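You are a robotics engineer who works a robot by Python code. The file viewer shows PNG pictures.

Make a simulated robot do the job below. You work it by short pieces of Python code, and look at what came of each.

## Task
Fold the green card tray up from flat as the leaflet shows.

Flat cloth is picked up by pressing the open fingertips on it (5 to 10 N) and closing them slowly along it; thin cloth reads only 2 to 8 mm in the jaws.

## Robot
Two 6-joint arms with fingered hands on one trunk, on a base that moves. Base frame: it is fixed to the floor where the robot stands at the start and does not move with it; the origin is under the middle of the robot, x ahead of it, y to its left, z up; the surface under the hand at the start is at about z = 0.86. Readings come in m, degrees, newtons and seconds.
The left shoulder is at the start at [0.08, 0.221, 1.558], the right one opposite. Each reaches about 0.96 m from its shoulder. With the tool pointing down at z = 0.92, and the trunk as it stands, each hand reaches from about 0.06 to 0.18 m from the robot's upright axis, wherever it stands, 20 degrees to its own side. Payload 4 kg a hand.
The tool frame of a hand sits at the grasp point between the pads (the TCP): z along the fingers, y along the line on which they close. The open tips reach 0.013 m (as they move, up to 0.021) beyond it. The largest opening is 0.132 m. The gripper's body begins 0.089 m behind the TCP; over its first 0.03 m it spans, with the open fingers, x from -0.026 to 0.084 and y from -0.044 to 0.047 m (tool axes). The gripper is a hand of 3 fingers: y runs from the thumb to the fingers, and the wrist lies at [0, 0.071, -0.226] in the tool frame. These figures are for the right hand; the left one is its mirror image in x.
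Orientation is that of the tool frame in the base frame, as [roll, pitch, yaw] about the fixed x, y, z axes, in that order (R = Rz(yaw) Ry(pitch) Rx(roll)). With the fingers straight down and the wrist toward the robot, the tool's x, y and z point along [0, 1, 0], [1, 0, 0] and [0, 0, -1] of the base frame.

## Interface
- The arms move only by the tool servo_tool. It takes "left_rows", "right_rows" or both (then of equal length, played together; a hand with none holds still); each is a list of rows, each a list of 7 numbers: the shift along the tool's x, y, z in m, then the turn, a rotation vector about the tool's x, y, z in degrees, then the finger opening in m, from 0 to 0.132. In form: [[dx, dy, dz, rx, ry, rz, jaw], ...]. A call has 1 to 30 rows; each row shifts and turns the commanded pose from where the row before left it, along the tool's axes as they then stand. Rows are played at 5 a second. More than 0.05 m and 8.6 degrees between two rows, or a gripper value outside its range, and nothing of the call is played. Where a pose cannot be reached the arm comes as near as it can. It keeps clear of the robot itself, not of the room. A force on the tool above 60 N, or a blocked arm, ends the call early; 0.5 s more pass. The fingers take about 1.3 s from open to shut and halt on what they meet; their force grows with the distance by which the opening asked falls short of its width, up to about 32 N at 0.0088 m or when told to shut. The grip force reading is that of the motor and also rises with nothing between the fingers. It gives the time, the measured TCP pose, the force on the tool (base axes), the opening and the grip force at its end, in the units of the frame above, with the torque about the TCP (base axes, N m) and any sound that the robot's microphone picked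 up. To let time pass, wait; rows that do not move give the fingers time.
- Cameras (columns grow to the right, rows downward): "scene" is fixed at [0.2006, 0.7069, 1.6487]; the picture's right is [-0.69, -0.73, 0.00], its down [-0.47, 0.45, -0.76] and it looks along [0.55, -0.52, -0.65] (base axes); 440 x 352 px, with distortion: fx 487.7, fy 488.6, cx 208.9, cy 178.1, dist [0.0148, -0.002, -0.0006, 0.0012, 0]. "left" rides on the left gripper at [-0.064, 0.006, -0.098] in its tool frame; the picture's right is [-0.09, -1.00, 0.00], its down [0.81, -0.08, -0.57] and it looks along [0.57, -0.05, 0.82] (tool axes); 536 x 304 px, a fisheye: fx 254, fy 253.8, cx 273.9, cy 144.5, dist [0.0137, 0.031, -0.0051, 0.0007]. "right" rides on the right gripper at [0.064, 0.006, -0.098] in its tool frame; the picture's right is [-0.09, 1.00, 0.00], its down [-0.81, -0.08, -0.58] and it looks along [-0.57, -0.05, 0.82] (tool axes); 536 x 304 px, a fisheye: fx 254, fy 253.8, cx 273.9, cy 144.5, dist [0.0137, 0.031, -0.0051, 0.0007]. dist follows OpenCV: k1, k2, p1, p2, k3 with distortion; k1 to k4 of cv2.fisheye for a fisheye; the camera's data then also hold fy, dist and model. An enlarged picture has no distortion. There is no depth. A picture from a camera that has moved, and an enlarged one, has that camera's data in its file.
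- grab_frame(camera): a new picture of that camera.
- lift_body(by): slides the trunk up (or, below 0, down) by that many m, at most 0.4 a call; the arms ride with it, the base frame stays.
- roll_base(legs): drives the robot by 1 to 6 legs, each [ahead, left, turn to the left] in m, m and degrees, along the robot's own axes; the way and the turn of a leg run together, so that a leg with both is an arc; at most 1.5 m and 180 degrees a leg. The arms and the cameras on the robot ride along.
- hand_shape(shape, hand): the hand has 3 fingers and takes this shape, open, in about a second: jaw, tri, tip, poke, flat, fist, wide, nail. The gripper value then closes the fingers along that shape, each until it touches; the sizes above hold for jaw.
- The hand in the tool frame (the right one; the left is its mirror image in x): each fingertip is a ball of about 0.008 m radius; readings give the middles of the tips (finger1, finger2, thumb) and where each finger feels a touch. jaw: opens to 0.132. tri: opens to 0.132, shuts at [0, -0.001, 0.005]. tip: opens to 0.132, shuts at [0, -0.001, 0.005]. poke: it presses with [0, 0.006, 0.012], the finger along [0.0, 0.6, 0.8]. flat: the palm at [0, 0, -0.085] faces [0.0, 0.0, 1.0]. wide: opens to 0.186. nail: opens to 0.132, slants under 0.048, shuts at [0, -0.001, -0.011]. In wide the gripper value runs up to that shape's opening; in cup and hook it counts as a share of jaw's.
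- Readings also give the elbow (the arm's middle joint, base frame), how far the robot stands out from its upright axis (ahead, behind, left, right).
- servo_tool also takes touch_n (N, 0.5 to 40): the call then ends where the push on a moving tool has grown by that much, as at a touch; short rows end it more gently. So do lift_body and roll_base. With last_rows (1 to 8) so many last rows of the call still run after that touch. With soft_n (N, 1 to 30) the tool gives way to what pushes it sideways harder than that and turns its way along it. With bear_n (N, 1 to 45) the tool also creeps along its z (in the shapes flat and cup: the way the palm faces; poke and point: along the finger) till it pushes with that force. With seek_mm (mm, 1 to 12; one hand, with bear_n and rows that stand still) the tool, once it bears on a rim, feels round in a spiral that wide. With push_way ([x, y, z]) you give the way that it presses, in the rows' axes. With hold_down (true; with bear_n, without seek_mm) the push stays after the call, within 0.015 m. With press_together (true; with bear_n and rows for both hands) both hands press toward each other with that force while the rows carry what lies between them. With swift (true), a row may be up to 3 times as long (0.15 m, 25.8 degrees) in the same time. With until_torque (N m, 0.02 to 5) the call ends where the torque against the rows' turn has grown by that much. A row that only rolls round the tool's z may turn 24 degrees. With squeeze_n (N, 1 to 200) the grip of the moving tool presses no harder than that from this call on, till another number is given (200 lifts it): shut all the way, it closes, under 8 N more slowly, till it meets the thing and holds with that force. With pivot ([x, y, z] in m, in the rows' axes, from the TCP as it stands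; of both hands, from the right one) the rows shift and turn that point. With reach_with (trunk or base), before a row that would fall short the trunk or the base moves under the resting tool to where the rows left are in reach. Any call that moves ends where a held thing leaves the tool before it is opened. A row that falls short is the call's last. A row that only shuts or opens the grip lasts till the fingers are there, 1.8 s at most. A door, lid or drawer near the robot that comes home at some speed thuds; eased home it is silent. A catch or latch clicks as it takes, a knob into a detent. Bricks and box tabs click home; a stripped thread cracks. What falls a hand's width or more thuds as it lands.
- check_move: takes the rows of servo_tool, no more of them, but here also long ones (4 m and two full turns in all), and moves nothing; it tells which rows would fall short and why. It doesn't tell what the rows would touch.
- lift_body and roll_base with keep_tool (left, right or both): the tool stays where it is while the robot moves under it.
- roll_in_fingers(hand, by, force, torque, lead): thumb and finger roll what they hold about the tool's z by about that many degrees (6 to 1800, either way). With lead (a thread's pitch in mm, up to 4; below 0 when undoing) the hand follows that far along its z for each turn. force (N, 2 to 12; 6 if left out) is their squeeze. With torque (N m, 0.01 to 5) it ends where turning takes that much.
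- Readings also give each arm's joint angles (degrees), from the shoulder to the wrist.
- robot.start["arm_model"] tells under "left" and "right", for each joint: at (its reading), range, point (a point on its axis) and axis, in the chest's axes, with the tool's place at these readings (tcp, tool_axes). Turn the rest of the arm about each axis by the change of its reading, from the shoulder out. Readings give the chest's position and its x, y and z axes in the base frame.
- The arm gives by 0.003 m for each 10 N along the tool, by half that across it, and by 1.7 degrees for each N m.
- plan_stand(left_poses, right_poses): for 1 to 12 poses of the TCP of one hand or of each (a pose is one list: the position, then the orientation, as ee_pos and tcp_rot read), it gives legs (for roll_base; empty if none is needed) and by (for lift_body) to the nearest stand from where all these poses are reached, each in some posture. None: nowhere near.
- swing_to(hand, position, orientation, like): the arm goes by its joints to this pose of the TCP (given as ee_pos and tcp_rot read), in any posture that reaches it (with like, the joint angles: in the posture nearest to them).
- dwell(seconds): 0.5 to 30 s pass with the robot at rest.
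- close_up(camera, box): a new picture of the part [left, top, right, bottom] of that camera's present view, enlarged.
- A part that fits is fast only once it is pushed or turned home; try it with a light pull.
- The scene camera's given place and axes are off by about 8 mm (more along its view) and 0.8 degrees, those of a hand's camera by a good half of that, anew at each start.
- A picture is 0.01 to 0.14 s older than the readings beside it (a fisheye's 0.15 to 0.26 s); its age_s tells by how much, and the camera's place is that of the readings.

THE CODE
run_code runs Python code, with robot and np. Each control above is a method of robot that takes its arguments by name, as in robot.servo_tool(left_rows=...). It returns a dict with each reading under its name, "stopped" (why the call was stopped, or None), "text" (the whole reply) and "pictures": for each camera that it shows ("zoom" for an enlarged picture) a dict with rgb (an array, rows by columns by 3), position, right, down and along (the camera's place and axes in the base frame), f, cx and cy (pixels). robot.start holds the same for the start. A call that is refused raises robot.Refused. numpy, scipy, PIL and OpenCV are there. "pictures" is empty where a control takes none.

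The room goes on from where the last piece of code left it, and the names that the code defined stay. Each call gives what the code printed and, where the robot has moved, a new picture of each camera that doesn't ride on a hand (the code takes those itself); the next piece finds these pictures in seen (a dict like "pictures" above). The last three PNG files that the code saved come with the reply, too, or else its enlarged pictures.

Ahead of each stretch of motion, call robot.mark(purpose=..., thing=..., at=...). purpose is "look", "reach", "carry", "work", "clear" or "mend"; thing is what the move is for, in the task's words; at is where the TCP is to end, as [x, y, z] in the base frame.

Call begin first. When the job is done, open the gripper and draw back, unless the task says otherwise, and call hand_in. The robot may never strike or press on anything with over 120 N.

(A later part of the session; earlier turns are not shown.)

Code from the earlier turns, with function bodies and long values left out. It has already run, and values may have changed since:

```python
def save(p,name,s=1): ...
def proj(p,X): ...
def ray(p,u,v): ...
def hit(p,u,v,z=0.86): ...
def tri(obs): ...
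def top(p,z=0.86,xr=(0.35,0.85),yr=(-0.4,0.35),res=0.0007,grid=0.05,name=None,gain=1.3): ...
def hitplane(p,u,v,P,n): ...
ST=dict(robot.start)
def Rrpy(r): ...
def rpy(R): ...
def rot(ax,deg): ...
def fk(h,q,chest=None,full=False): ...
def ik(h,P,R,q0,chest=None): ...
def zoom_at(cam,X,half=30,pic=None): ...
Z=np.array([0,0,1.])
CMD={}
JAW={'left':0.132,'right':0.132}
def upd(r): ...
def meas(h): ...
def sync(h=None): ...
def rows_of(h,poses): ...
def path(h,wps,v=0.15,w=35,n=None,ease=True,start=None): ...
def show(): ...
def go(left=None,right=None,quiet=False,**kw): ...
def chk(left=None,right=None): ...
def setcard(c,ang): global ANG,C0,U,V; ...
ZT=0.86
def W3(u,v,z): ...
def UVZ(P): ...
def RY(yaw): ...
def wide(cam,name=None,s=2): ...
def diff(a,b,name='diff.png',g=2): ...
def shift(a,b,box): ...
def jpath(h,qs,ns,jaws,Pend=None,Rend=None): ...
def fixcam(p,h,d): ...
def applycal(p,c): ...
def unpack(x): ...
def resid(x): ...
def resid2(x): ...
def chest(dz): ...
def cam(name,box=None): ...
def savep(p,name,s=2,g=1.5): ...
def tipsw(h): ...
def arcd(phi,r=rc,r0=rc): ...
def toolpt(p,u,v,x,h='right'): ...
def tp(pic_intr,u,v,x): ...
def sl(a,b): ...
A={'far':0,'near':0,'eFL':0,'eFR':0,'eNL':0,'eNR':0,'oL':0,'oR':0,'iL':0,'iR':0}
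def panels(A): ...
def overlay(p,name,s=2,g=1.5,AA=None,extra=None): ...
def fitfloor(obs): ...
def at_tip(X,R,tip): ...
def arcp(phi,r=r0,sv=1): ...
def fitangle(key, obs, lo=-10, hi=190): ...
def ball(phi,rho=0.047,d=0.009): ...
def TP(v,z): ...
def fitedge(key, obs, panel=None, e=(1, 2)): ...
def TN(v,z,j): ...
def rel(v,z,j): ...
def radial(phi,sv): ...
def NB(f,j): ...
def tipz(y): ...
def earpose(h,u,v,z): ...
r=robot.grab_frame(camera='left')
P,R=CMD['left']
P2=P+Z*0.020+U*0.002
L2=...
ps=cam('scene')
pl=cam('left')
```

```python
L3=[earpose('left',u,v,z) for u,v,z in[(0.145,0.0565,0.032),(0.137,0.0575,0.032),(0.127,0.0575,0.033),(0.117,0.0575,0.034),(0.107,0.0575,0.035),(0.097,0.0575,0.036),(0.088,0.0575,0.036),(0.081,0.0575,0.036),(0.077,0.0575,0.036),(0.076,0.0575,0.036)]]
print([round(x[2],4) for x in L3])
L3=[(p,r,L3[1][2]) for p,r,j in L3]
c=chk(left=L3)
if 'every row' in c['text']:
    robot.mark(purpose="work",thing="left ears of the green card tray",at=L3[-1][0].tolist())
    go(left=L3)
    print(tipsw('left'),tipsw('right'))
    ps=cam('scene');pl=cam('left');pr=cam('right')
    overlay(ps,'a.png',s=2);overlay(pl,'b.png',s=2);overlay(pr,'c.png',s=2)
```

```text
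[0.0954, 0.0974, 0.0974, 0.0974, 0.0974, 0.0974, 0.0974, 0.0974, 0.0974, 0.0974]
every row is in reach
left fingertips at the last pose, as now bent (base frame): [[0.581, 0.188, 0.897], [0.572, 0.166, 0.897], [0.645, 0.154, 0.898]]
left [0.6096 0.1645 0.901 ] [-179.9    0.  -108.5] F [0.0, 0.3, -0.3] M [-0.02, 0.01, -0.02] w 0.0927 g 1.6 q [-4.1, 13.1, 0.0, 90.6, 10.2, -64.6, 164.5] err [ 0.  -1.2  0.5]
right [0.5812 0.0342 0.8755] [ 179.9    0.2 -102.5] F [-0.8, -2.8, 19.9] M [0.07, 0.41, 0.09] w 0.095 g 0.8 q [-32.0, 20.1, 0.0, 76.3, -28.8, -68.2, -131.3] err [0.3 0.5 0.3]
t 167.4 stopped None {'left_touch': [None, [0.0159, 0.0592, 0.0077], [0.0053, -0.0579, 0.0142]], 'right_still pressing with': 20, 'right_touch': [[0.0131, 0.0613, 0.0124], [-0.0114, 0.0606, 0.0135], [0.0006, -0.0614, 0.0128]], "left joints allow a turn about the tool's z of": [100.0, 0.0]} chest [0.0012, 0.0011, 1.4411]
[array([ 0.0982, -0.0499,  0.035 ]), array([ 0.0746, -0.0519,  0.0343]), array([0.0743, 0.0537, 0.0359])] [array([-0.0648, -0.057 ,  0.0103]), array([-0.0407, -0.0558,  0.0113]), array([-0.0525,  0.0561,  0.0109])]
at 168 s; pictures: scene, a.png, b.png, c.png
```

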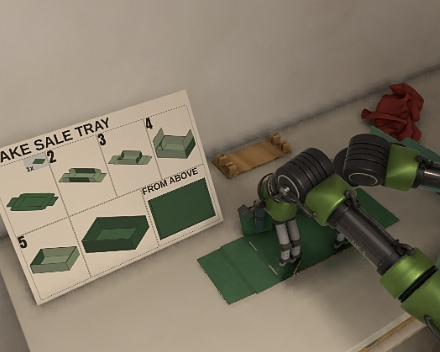

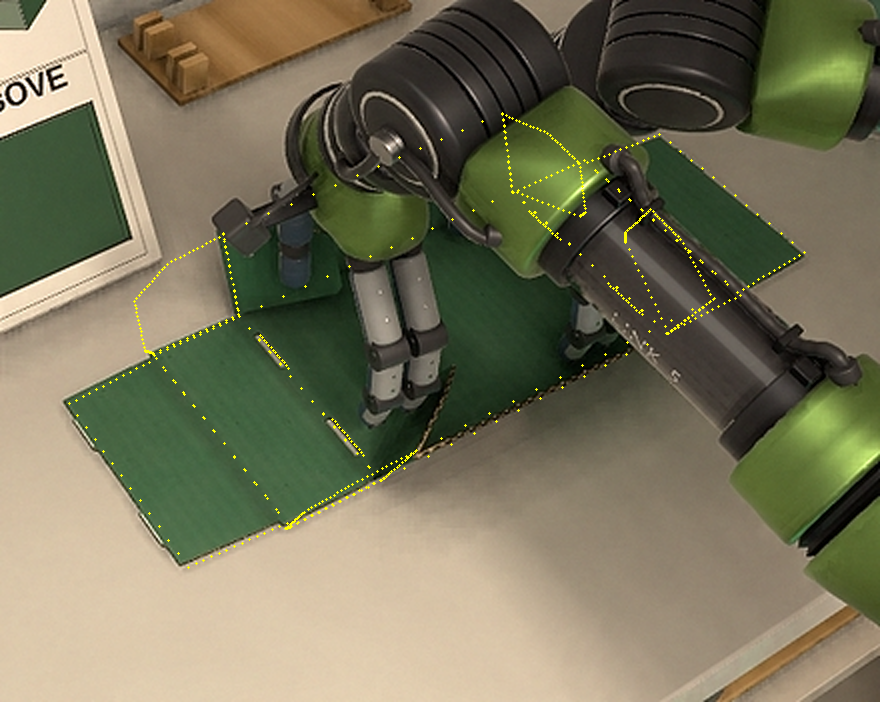

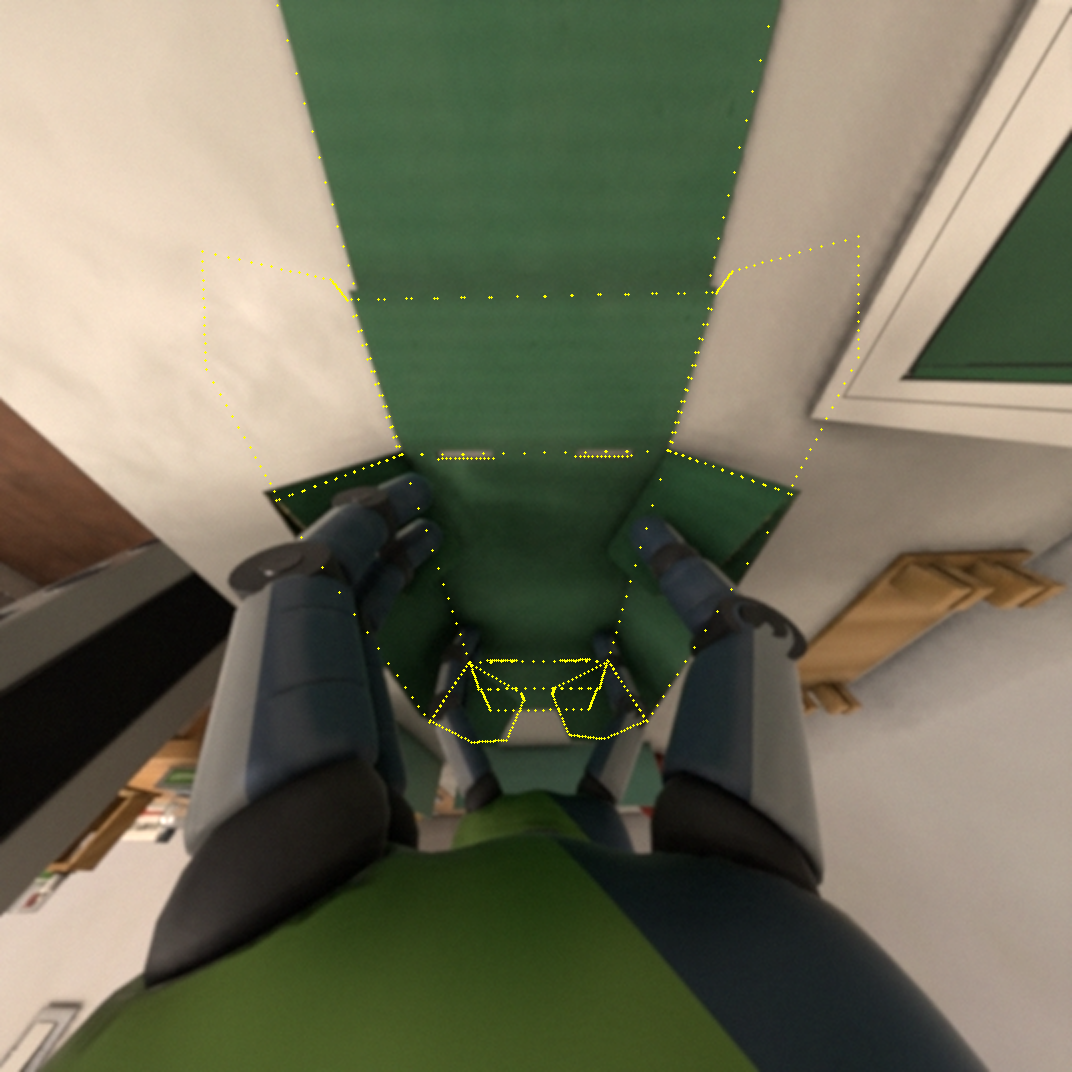

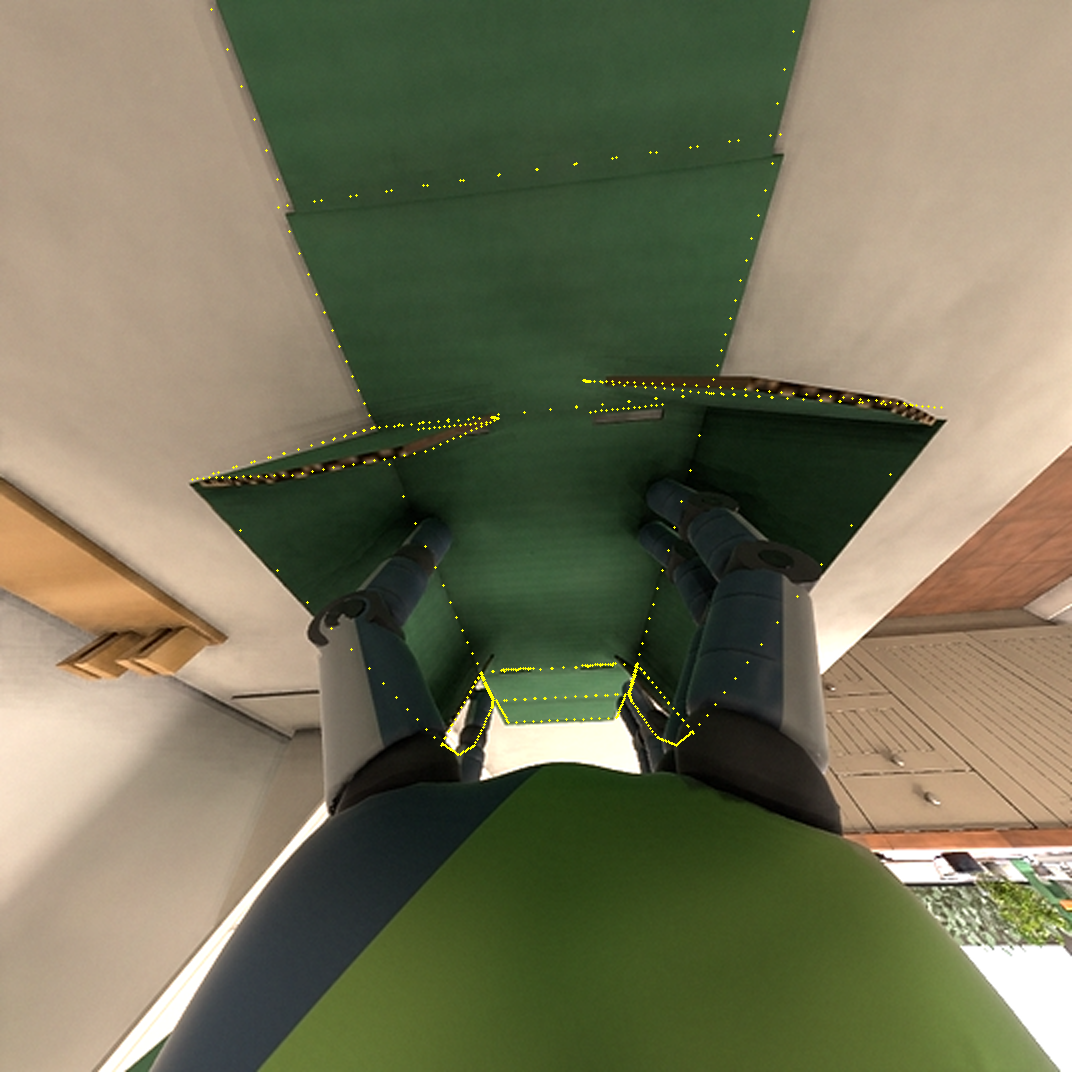

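```python
A.update(eFL=150,eNL=150,far=67,near=65)
fitangle('eFL',[(pl,610,553,2,'eFL',2),(ps,342,292,2,'eFL',2)])
fitangle('eNL',[(ps,455,367,2,'eNL',3)])
pz=cam('right',[200,150,340,260]);overlay(pz,'a.png',s=2,g=1.8)
ps2=cam('scene',[220,200,340,296]);overlay(ps2,'b.png',s=2,g=1.8)
```

```text
eFL 151.3 [-1.9  2.   2.4 -2.7]
eNL 149.4 [ 0.9 -1.4]
at 168 s; pictures: a.png, b.png
```

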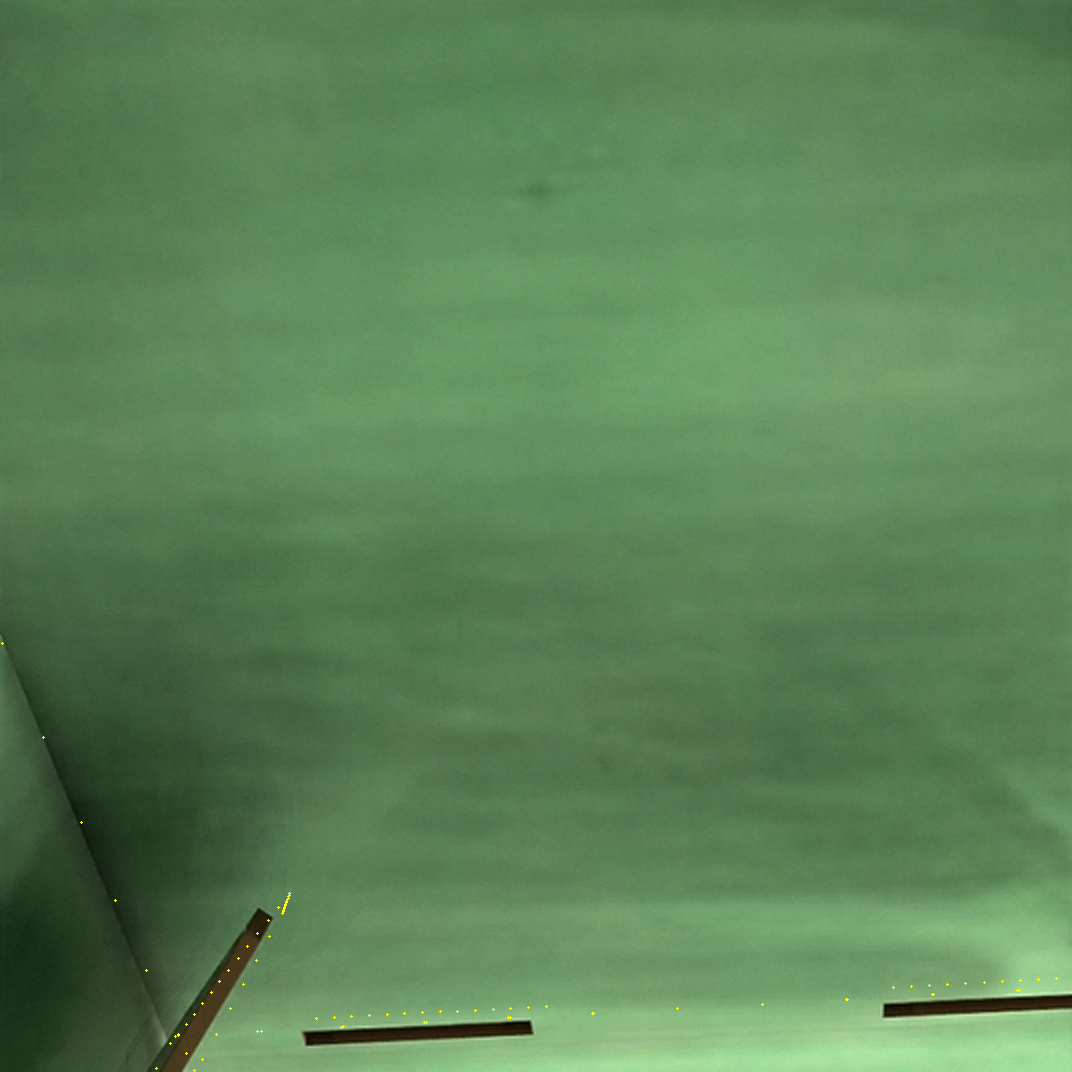

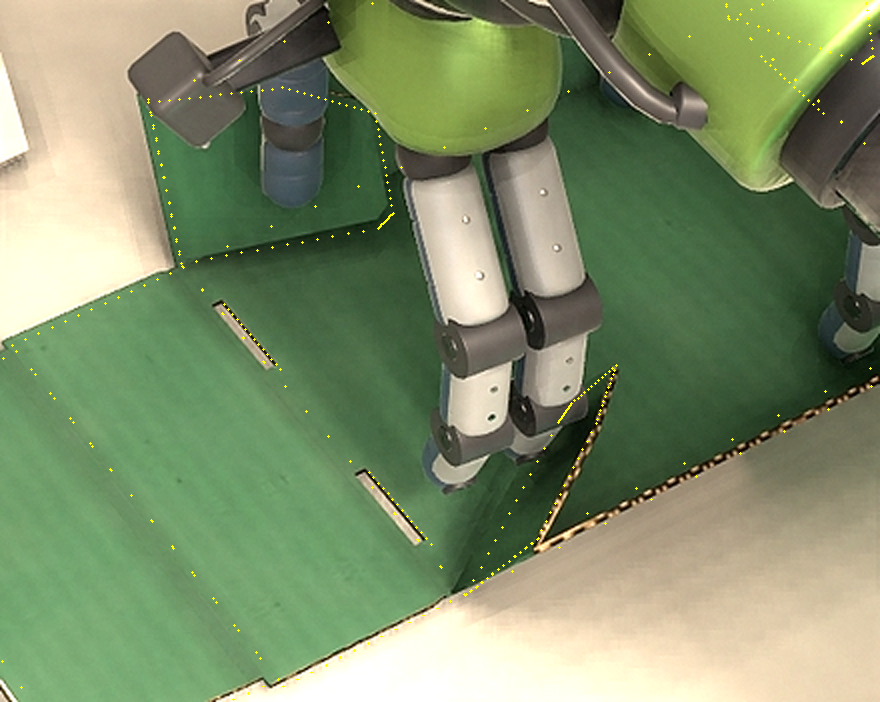

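```python
def RE(h,lean=0,pitch=0):
    su=1 if h=='left' else -1
    R=RY(90 if h=='left' else -90)
    # lean: wrist goes outward (su*U); pitch: wrist toward robot
    return rot(U,-pitch)@rot(V,-su*lean)@R
for h in('left','right'):
    R=RE(h,20,10);print(h,'z axis in card frame',np.round([R[:,2]@U,R[:,2]@V,R[2,2]],2),'y',np.round([R[:,1]@U,R[:,1]@V,R[2,1]],2),'x',np.round([R[:,0]@U,R[:,0]@V,R[2,0]],2))
for dz in(0,0.04,0.08,0.12):
  for h,su,q0 in(('left',1,[5,25,0,70,39,-100,80]),('right',-1,[-20,25,0,70,-39,-100,-80])):
    out=[]
    for (u,z,lean) in[(0.185,0.015,4),(0.19,0.03,25),(0.15,0.09,20),(0.08,0.11,10),(0.04,0.075,0),(0.10,0.02,0),(0.17,0.07,45)]:
        q,e=ik(h,W3(su*u,0,z),RE(h,lean),q0,chest(dz));out.append('%s e%.0f'%(q[[0,3,4,5,6]].round(0).astype(int),e))
    print(dz,h,out)
# leaflet bottom edge from left camera
for uv in[(810,416),(1030,0)]:
    print(hit(pl,(uv[0]+.5)/2-.5,(uv[1]+.5)/2-.5))
```

```text
left z axis in card frame [-0.34  0.16 -0.93] y [ 0.94  0.06 -0.34] x [ 0.   -0.98 -0.17]
right z axis in card frame [ 0.34  0.16 -0.93] y [-0.94  0.06 -0.34] x [0.   0.98 0.17]
0 left ['[  13   49   40 -104   68] e0', '[  19   12   53 -103   53] e6', '[  15   55   58 -114   77] e0', '[   5   75   52 -112   90] e0', '[  -3   77   41 -106   91] e0', '[   3   64   39 -102   79] e0', '[  22   12   67 -113   56] e24']
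0 right ['[ -32   93  -38  -21 -172] e197', '[   5   85 -116   85  -83] e0', '[ -32  106  -27  -18 -172] e196', '[ -38  103  -21  -42 -172] e189', '[ -40   88  -21  -50 -172] e180', '[ -38   86  -31  -35 -172] e182', '[  9  81 -95  86 -90] e0']
0.04 left ['[ 13  37  39 -97  62] e0', '[ 19  12  52 -99  50] e20', '[  15   46   55 -110   70] e0', '[   5   69   50 -108   85] e0', '[  -3   71   40 -101   87] e0', '[  3  56  38 -96  75] e0', '[  22   12   66 -109   52] e38']
0.04 right ['[  -5   80 -138   79  -76] e0', '[   5   78 -115   82  -89] e0', '[  -2   88 -122   82  -74] e0', '[ -38   96  -25  -33 -172] e183', '[ -41   80  -26  -42 -172] e173', '[ -38   76  -34  -28 -172] e174', '[  9  73 -95  85 -97] e0']
0.08 left ['[ 13  12  39 -83  52] e4', '[ 19  12  51 -94  47] e35', '[  15   31   52 -104   62] e0', '[   5   62   49 -104   79] e0', '[ -3  64  40 -96  82] e0', '[  3  45  38 -89  69] e0', '[  22   12   64 -105   49] e53']
0.08 right ['[  -5   72 -136   74  -81] e0', '[   5   69 -114   79  -96] e0', '[  -2   82 -121   78  -80] e0', '[ -38   89  -28  -25 -172] e176', '[ -41   70  -29  -34 -172] e165', '[ -16   64 -142   67  -71] e0', '[   9   63  -94   85 -104] e0']
0.12 left ['[ 12  12  40 -78  49] e21', '[ 18  12  51 -89  44] e52', '[ 14  12  51 -94  51] e8', '[  5  53  48 -99  73] e0', '[ -3  54  39 -90  77] e0', '[  3  24  39 -79  61] e0', '[  21   12   63 -100   46] e69']
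0.12 right ['[  -5   62 -135   68  -86] e0', '[   5   58 -112   75 -103] e0', '[  -2   74 -120   75  -86] e0', '[ -14   73 -133   70  -71] e0', '[ -40   56  -33  -25 -172] e155', '[ -16   53 -140   60  -77] e0', '[   9   50  -93   84 -113] e0']
[0.74852016 0.17254736 0.86      ]
[0.76564384 0.26944384 0.86      ]
at 168 s; pictures: none, as the robot has not moved
```

```python
robot.mark(purpose="clear",thing="left ears of the green card tray",at=(meas('left')[0]+[0,0,0.035]).tolist())
r=robot.lift_body(by=0.035,keep_tool='right');upd(r);sync();show()
P0,R0=CMD['left']
RN=RE('left',4)
tipF=np.array([0,0.045,0.005])
Pn=at_tip(W3(0.236,0,0.045),RN,tipF)
Lp=path('left',[(P0+[0,0,0.018]+U*0.01,R0,0.0974),(W3(0.15,0,0.088),rot(Z,-42)@R0,0.115),(Pn+Z*0.02,RN,0.132),(Pn,RN,0.132)],v=0.14,w=38)
c=chk(left=Lp);print(len(Lp))
```

```text
left [0.6106 0.1667 0.9356] [-179.9    0.  -108.5] F [0.8, -0.1, 0.1] M [0.0, 0.05, -0.03] w 0.096 g 0.0 q [-4.1, 13.1, 0.0, 90.8, 10.2, -64.9, 164.5] err [0. 0. 0.]
right [0.5814 0.0341 0.8746] [ 179.8    0.2 -102.6] F [-1.4, -1.6, 20.4] M [0.04, 0.41, 0.08] w 0.0953 g 0.4 q [-31.9, 20.4, 0.0, 70.3, -30.0, -63.2, -128.3] err [0. 0. 0.]
t 169.1 stopped None {'right_still pressing with': 20, 'right_touch': [[0.0129, 0.0608, 0.013], [-0.0099, 0.06, 0.013], [0.0016, -0.0604, 0.0133]]} chest [0.0005, -0.0003, 1.4732]
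every row is in reach
left fingertips at the last pose, as now bent (base frame): [[0.656, 0.323, 0.905], [0.633, 0.328, 0.905], [0.62, 0.216, 0.914]]
15
at 169 s; pictures: scene
```

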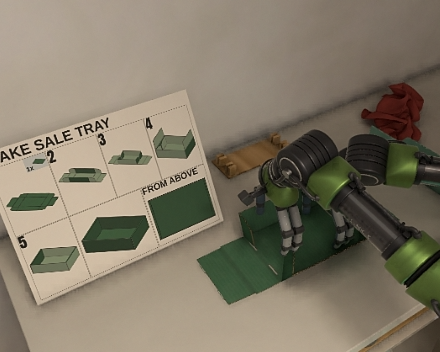

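```python
Pn=at_tip(W3(0.236,0,0.062),RN,tipF)
Lp=path('left',[(P0+[0,0,0.016]+U*0.012,rot(Z,-4)@R0,0.0974),(W3(0.15,0,0.09),rot(Z,-45)@R0,0.115),(Pn,RN,0.132)],v=0.14,w=38)
c=chk(left=Lp)
if 'every row' in c['text']:
    robot.mark(purpose="reach",thing="left end wall of the green card tray",at=Pn.tolist())
    go(left=Lp,quiet=True)
    r=robot.hand_shape(shape='nail',hand='left');upd(r);JAW['left']=0.132;show()
    print(tipsw('left'),tipsw('right'))
    A.update(eFL=80,eNL=80)
    ps=cam('scene');pl=cam('left');pr=cam('right')
    overlay(ps,'a.png',s=2);overlay(pl,'b.png',s=2);overlay(pr,'c.png',s=2)
```

```text
every row is in reach
left fingertips at the last pose, as now bent (base frame): [[0.656, 0.323, 0.922], [0.633, 0.328, 0.922], [0.62, 0.216, 0.931]]
left [0.6322 0.2697 0.9317] [-175.8    0.   167.7] F [0.0, -0.1, 0.4] M [0.01, -0.04, 0.02] w 0.131 g 0.0 q [13.3, 34.3, 0.0, 56.6, 41.4, -108.1, 71.6] err [-0.6 -3.   1.6]
right [0.5814 0.0341 0.8746] [ 179.8    0.2 -102.6] F [-0.8, -2.0, 20.3] M [0.04, 0.36, 0.07] w 0.0953 g 0.7 q [-32.0, 20.3, 0.0, 70.4, -30.0, -63.3, -128.3] err [0. 0. 0.]
t 173.4 stopped None {'right_still pressing with': 20, 'right_touch': [[0.0117, 0.0608, 0.0131], [-0.0112, 0.0596, 0.0129], [0.0008, -0.0622, 0.0121]]} chest [0.0025, -0.0001, 1.4733]
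[array([0.2614, 0.0116, 0.0607]), array([ 0.2613, -0.0126,  0.0614]), array([ 1.133e-01, -1.000e-04,  7.340e-02])] [array([-0.0649, -0.0553,  0.0096]), array([-0.0406, -0.0556,  0.0105]), array([-0.0526,  0.0579,  0.0105])]
at 173 s; pictures: scene, a.png, b.png, c.png
```

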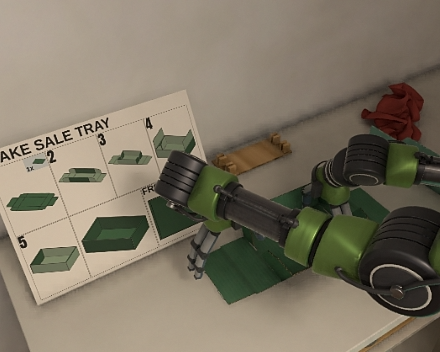

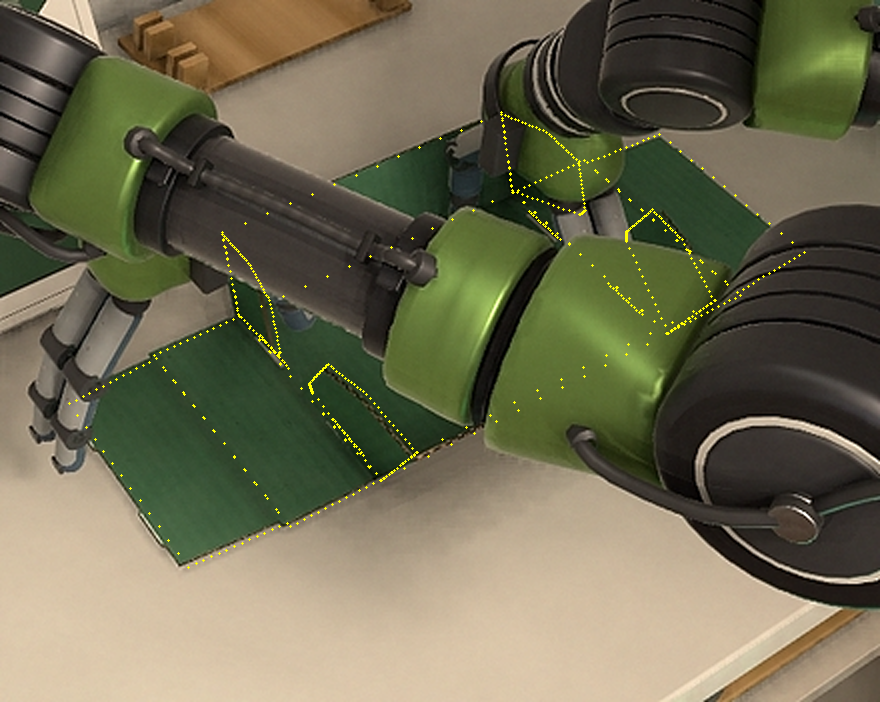

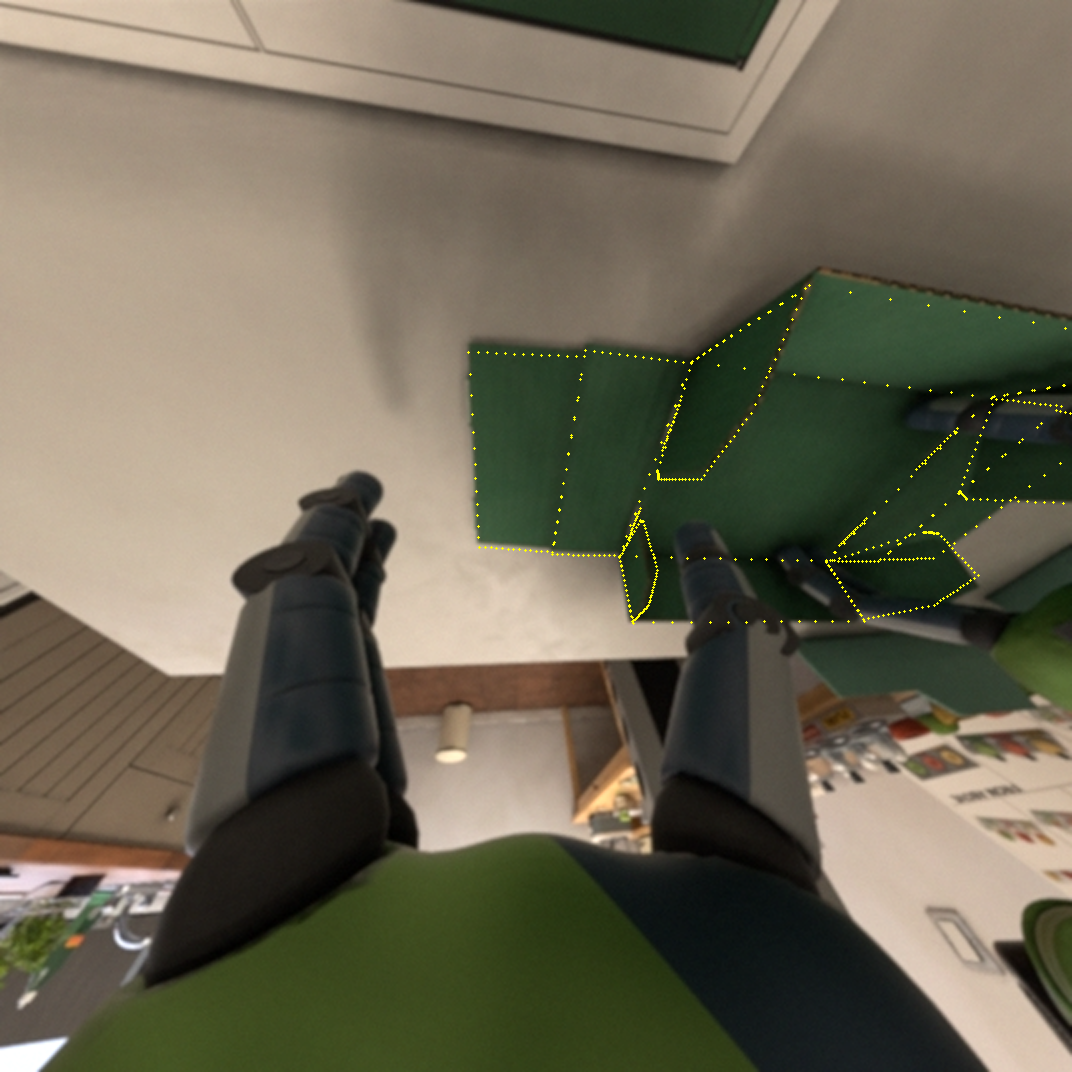

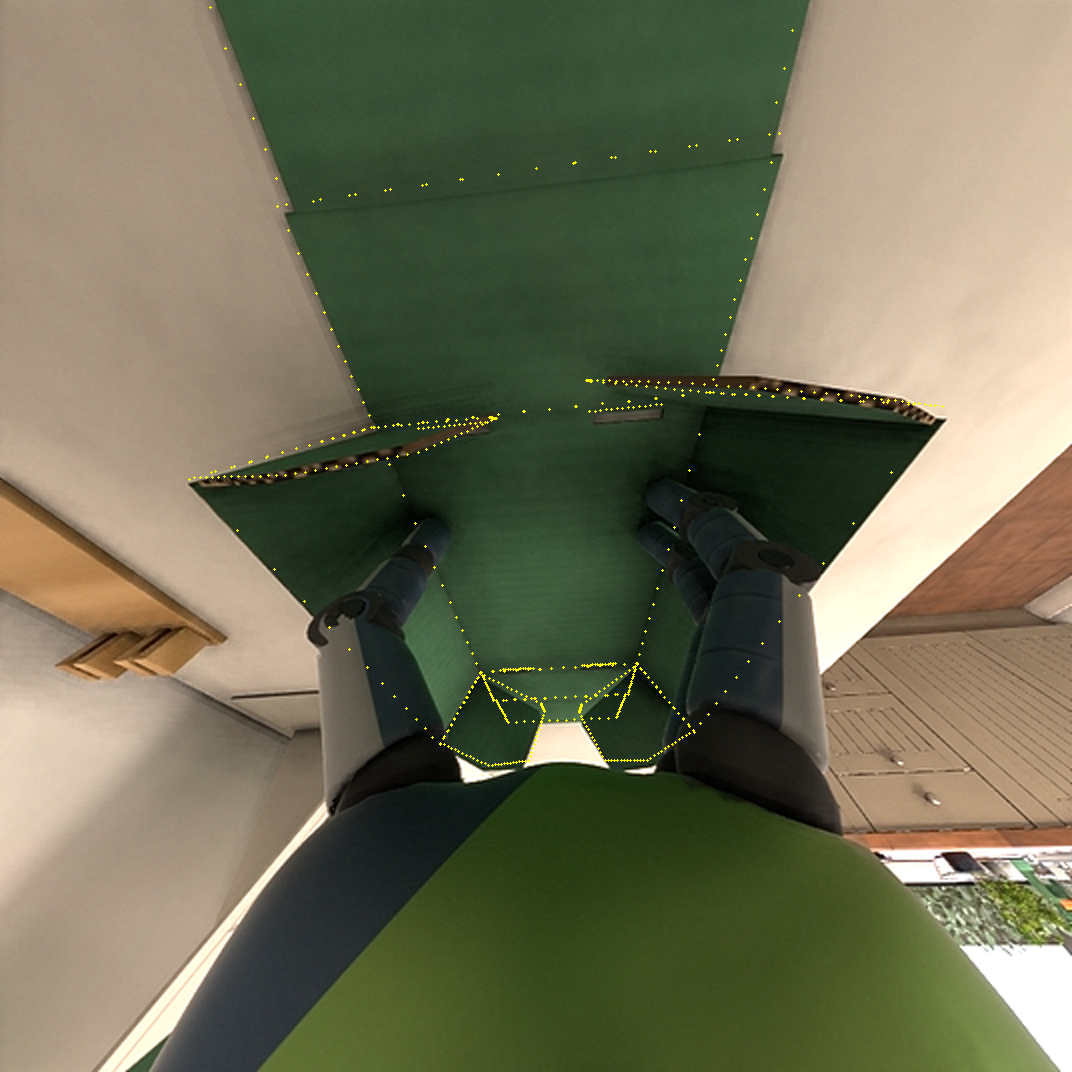

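```python
pz=cam('left',[190,20,320,150]);overlay(pz,'a.png',s=2,g=2.2)
ps2=cam('scene',[190,250,250,310]);overlay(ps2,'b.png',s=2,g=1.8)
```

```text
at 173 s; pictures: a.png, b.png
```

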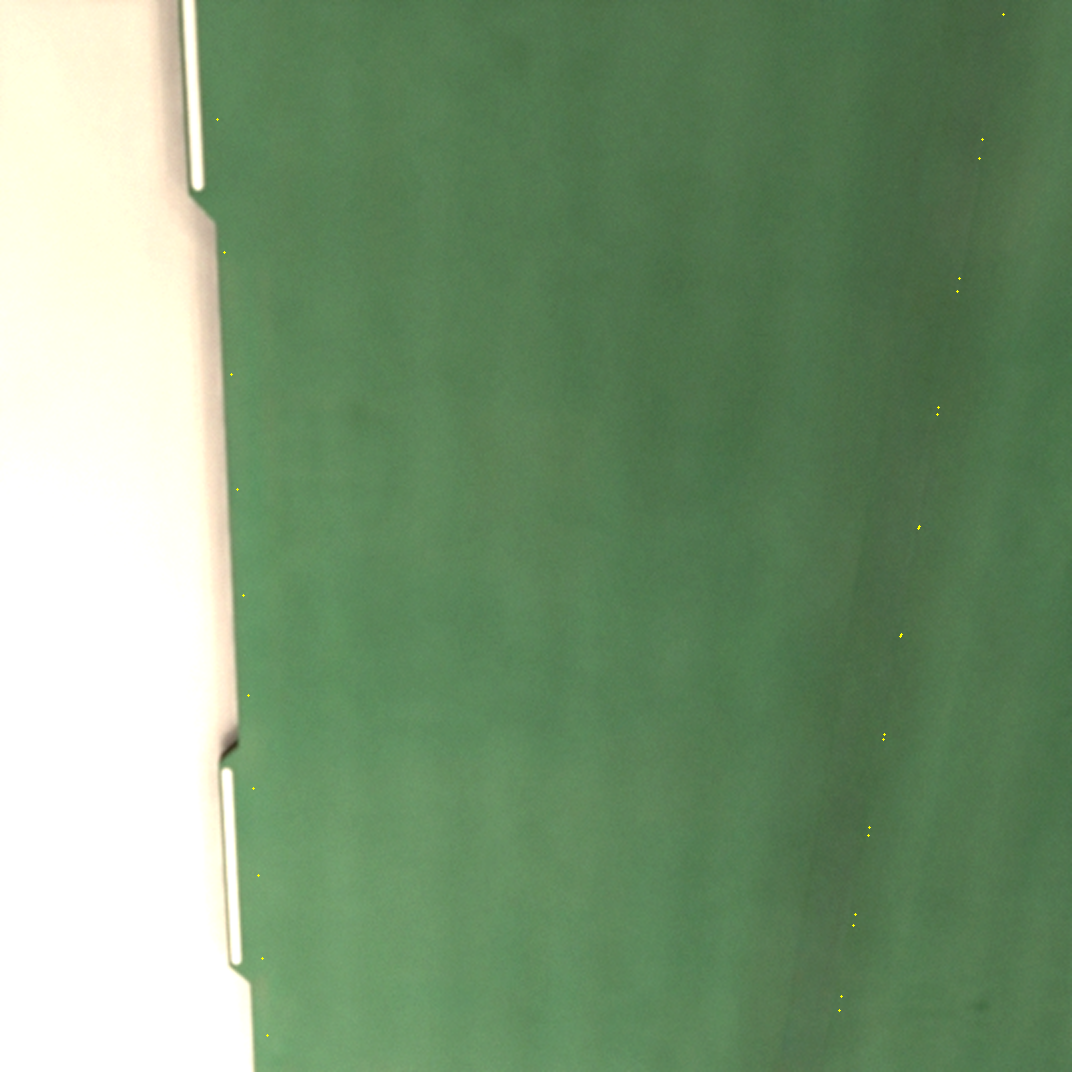

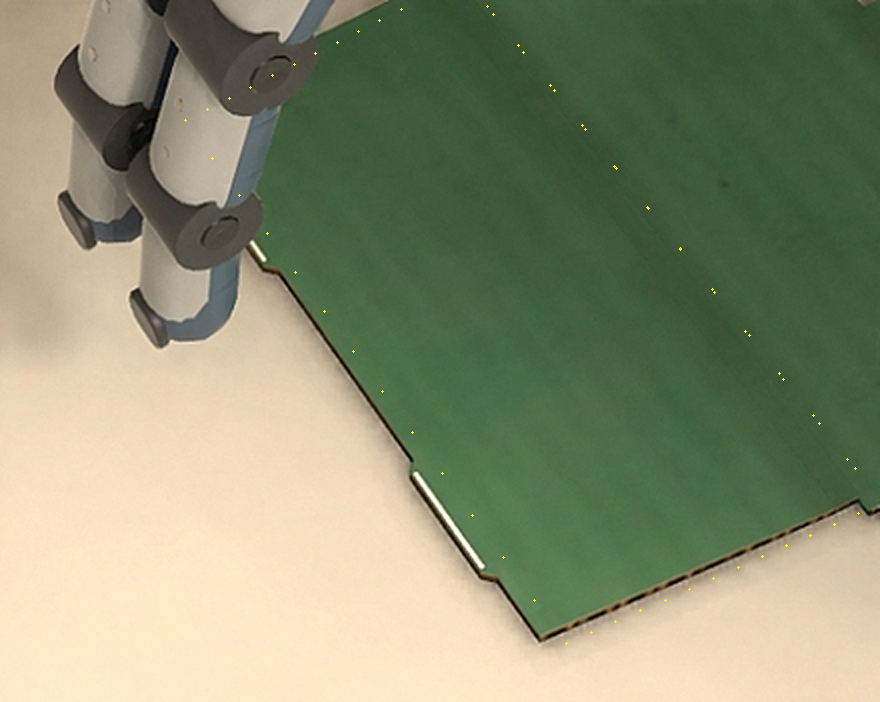

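```python
e1=UVZ(hit(pz,(216+.5)/2-.5,(222+.5)/2-.5,ZT+0.0018));e2=UVZ(hit(pz,(238+.5)/2-.5,(742+.5)/2-.5,ZT+0.0018));print(e1,e2)
for uv in[(276,272),(412,460)]: print(UVZ(hit(ps2,(uv[0]+.5)/2-.5,(uv[1]+.5)/2-.5,ZT+0.0018)))
ue=(e1[0]+e2[0])/2;ve=(e1[1]+e2[1])/2
Pd=at_tip(W3(ue+0.013,ve,0.0135),RN,tipF)
Lp=path('left',[(Pd+Z*0.02,RN,0.074),(Pd,RN,0.074)],v=0.08)
c=chk(left=Lp)
if 'every row' in c['text']:
    robot.mark(purpose="reach",thing="left end wall of the green card tray",at=Pd.tolist())
    go(left=Lp)
    print(tipsw('left'),ST['left_fingertips'])
    pl=cam('left');overlay(pl,'a.png',s=2)
    ps2=cam('scene',[190,240,270,304]);overlay(ps2,'b.png',s=2,g=1.8)
```

```text
[0.22352549 0.02643525 0.0018    ] [ 0.22416839 -0.01944487  0.0018    ]
[0.22586806 0.02588429 0.0018    ]
[ 0.22590634 -0.01954748  0.0018    ]
every row is in reach
left fingertips at the last pose, as now bent (base frame): [[0.664, 0.341, 0.872], [0.64, 0.346, 0.872], [0.62, 0.198, 0.884]]
left [0.6376 0.2723 0.8833] [-175.8    0.   167.7] F [0.4, -0.3, -0.4] M [0.01, 0.02, -0.01] w 0.0742 g 0.0 q [13.3, 37.7, 0.0, 42.3, 39.6, -99.9, 64.4] err [ 1.2 -0.5  1.7]
right [0.5814 0.0341 0.8746] [ 179.8    0.2 -102.6] F [-1.7, -2.0, 20.2] M [0.07, 0.44, 0.06] w 0.0953 g 0.4 q [-32.0, 20.3, 0.0, 70.4, -30.0, -63.3, -128.3] err [0. 0. 0.]
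t 175.5 stopped None {'right_still pressing with': 20, 'right_touch': [[0.0119, 0.061, 0.0129], [-0.0112, 0.0605, 0.0129], [0.0008, -0.0612, 0.0133]], "left joints allow a turn about the tool's z of": [30.0, -100.0]} chest [0.0026, -0.0001, 1.4733]
[array([0.2367, 0.0165, 0.0148]), array([ 0.2361, -0.0069,  0.0148]), array([0.145 , 0.0053, 0.022 ])] [[-0.012, 0.0451, 0.0052], [0.0114, 0.0446, 0.0052], [-0.0003, -0.0469, 0.0047]]
at 176 s; pictures: scene, a.png, b.png
```

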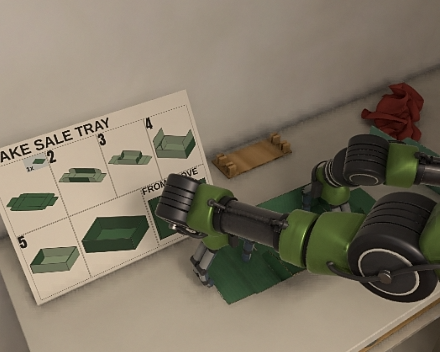

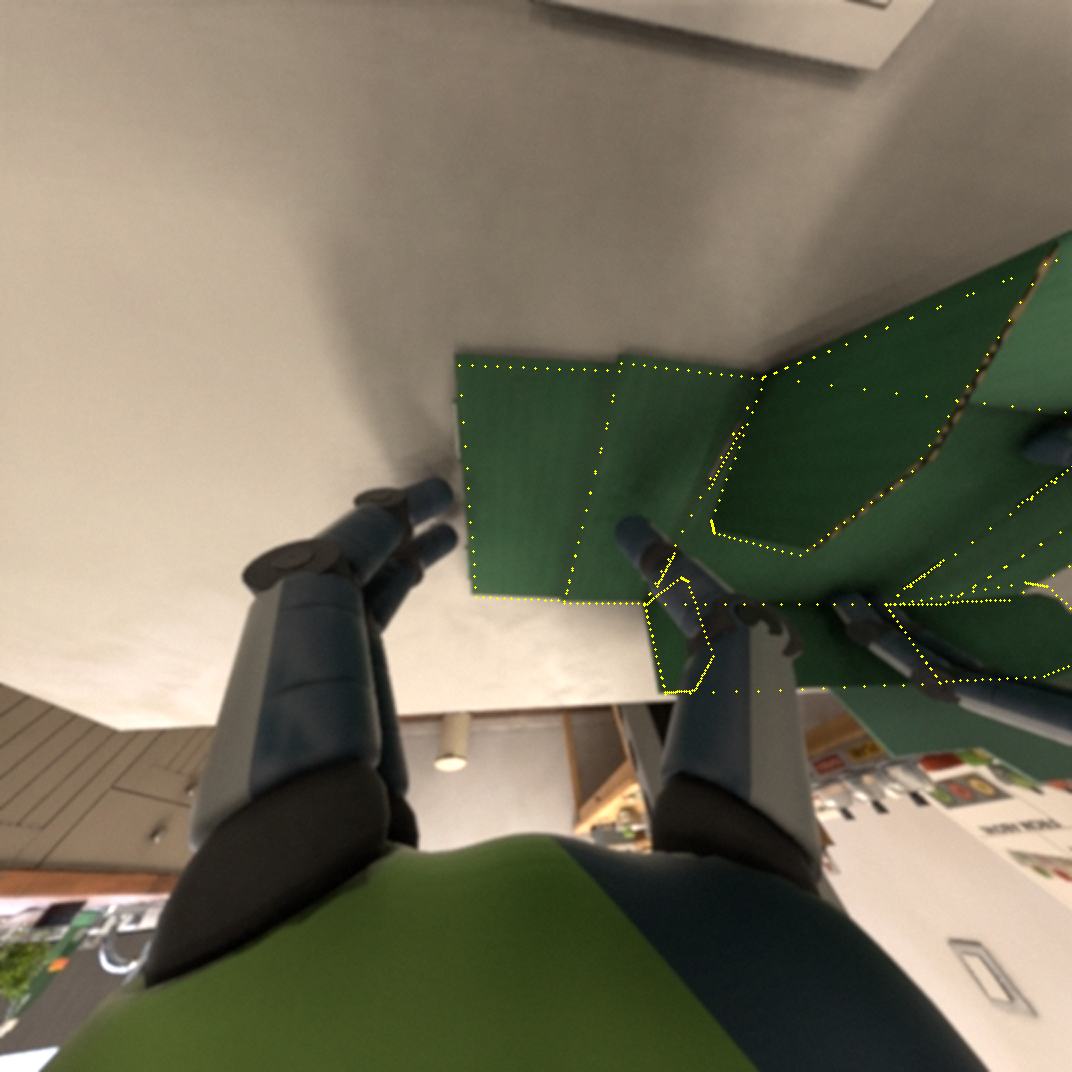

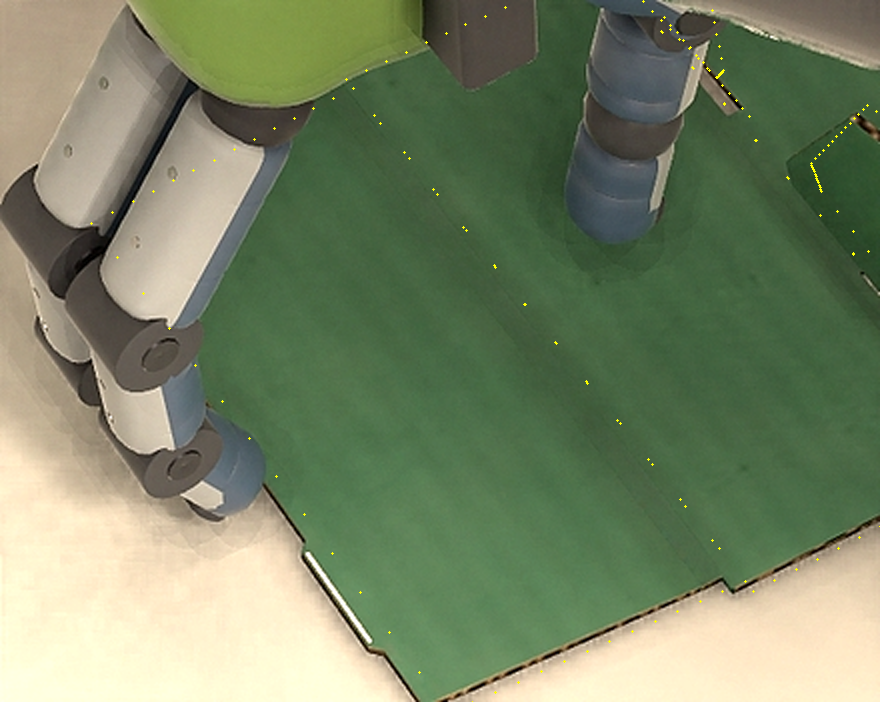

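```python
sync('left');P,R=CMD['left']
rows=[(P,R,0.074)]*3+[(P-U*d,R,0.074) for d in(0.003,0.006,0.009,0.0115,0.0135,0.015,0.015)]
robot.mark(purpose="work",thing="left end wall of the green card tray",at=(P-U*0.015-Z*0.005).tolist())
go(left=rows,bear_n=4.5,push_way=(R.T@-Z).tolist())
print(tipsw('left'),ST['left_fingertips'])
pl=cam('left',[170,70,300,180]);overlay(pl,'a.png',s=2,g=2.2)
ps2=cam('scene',[190,240,270,304]);overlay(ps2,'b.png',s=2,g=1.8)
```

```text
left [0.634  0.259  0.8783] [-1.764e+02 -1.000e-01  1.678e+02] F [0.2, 4.4, 4.4] M [0.28, 0.0, 0.01] w 0.0769 g 0.1 q [11.8, 36.4, 0.0, 44.0, 39.6, -98.9, 65.6] err [0. 0. 0.]
right [0.5813 0.0341 0.8745] [ 179.8    0.2 -102.6] F [-1.7, -2.4, 19.5] M [0.03, 0.41, 0.1] w 0.0953 g 0.4 q [-31.9, 20.3, 0.0, 70.3, -30.0, -63.3, -128.3] err [-0.1  0.  -0.1]
t 178.1 stopped None {'left_touch': [[-0.0088, 0.048, 0.0141], [0.0133, 0.0482, 0.0141], None], 'right_still pressing with': 20, 'right_touch': [[0.0118, 0.0604, 0.0127], [-0.0101, 0.0599, 0.013], [0.001, -0.0618, 0.0122]], "left joints allow a turn about the tool's z of": [30.0, -100.0]} chest [0.0002, 0.0008, 1.4739]
[array([0.226 , 0.0155, 0.0094]), array([ 0.2249, -0.008 ,  0.0093]), array([0.1312, 0.0048, 0.0166])] [[-0.0117, 0.0481, 0.0059], [0.0118, 0.0472, 0.0061], [-0.0003, -0.0469, 0.0047]]
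at 178 s; pictures: scene, a.png, b.png
```

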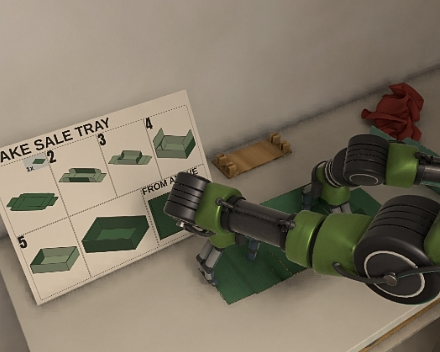

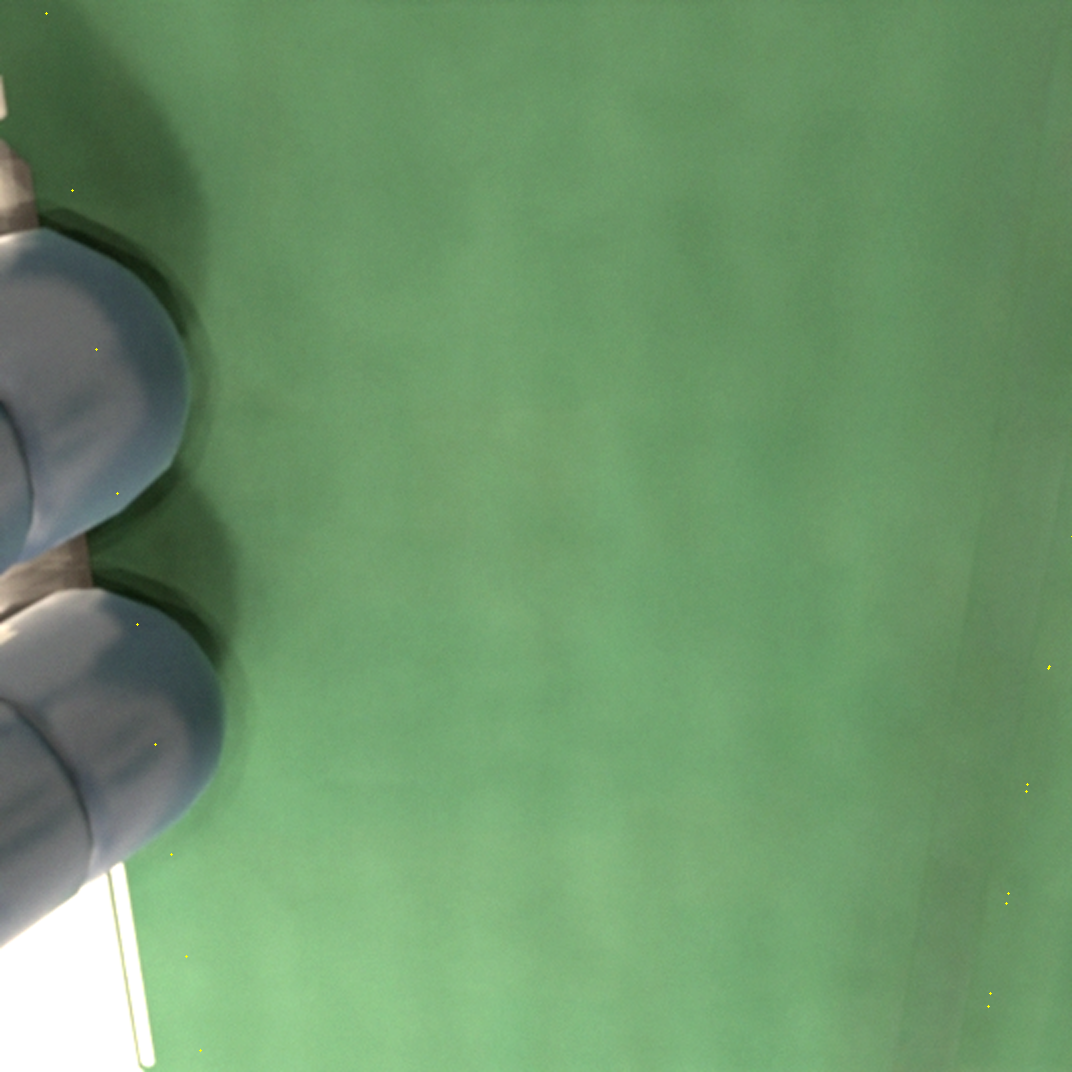

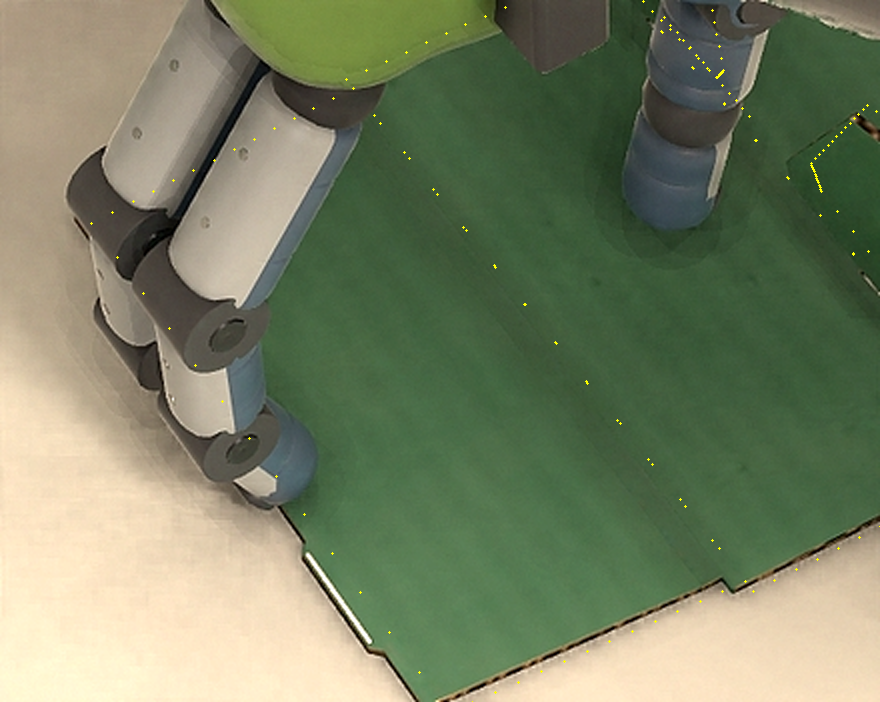

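```python
P,R=CMD['left']
rows=[(P-U*d,R,0.074) for d in(0.001,0.002,0.003,0.003)]
go(left=rows,bear_n=3.5,push_way=(R.T@-Z).tolist())
print(tipsw('left'),ST['left_fingertips'])
ps2=cam('scene',[195,262,245,302]);overlay(ps2,'b.png',s=2,g=1.8)
```

```text
left [0.6347 0.257  0.8772] [-176.5    0.2  167.9] F [0.7, 8.7, 3.6] M [0.28, -0.06, -0.01] w 0.0757 g 0.0 q [11.7, 36.1, 0.0, 44.5, 39.5, -98.9, 65.8] err [0. 0. 0.]
right [0.5813 0.0341 0.8745] [ 1.798e+02  1.000e-01 -1.026e+02] F [-2.0, -3.9, 20.5] M [0.09, 0.44, 0.04] w 0.0953 g 0.8 q [-31.9, 20.3, 0.0, 70.5, -30.0, -63.3, -128.4] err [-0.1  0.  -0.1]
t 179.5 stopped None {'left_touch': [[-0.009, 0.048, 0.0128], [0.0134, 0.0484, 0.013], None], 'right_still pressing with': 20, 'right_touch': [[0.0122, 0.0614, 0.0126], [-0.0116, 0.0601, 0.0124], [0.0011, -0.0623, 0.0126]], "left joints allow a turn about the tool's z of": [30.0, -100.0]} chest [0.0014, 0.002, 1.4737]
[array([0.2239, 0.0171, 0.009 ]), array([ 0.2225, -0.0068,  0.0096]), array([0.1294, 0.006 , 0.0154])] [[-0.0122, 0.0477, 0.0053], [0.0117, 0.0465, 0.0047], [-0.0003, -0.0469, 0.0047]]
at 180 s; pictures: scene, b.png
```

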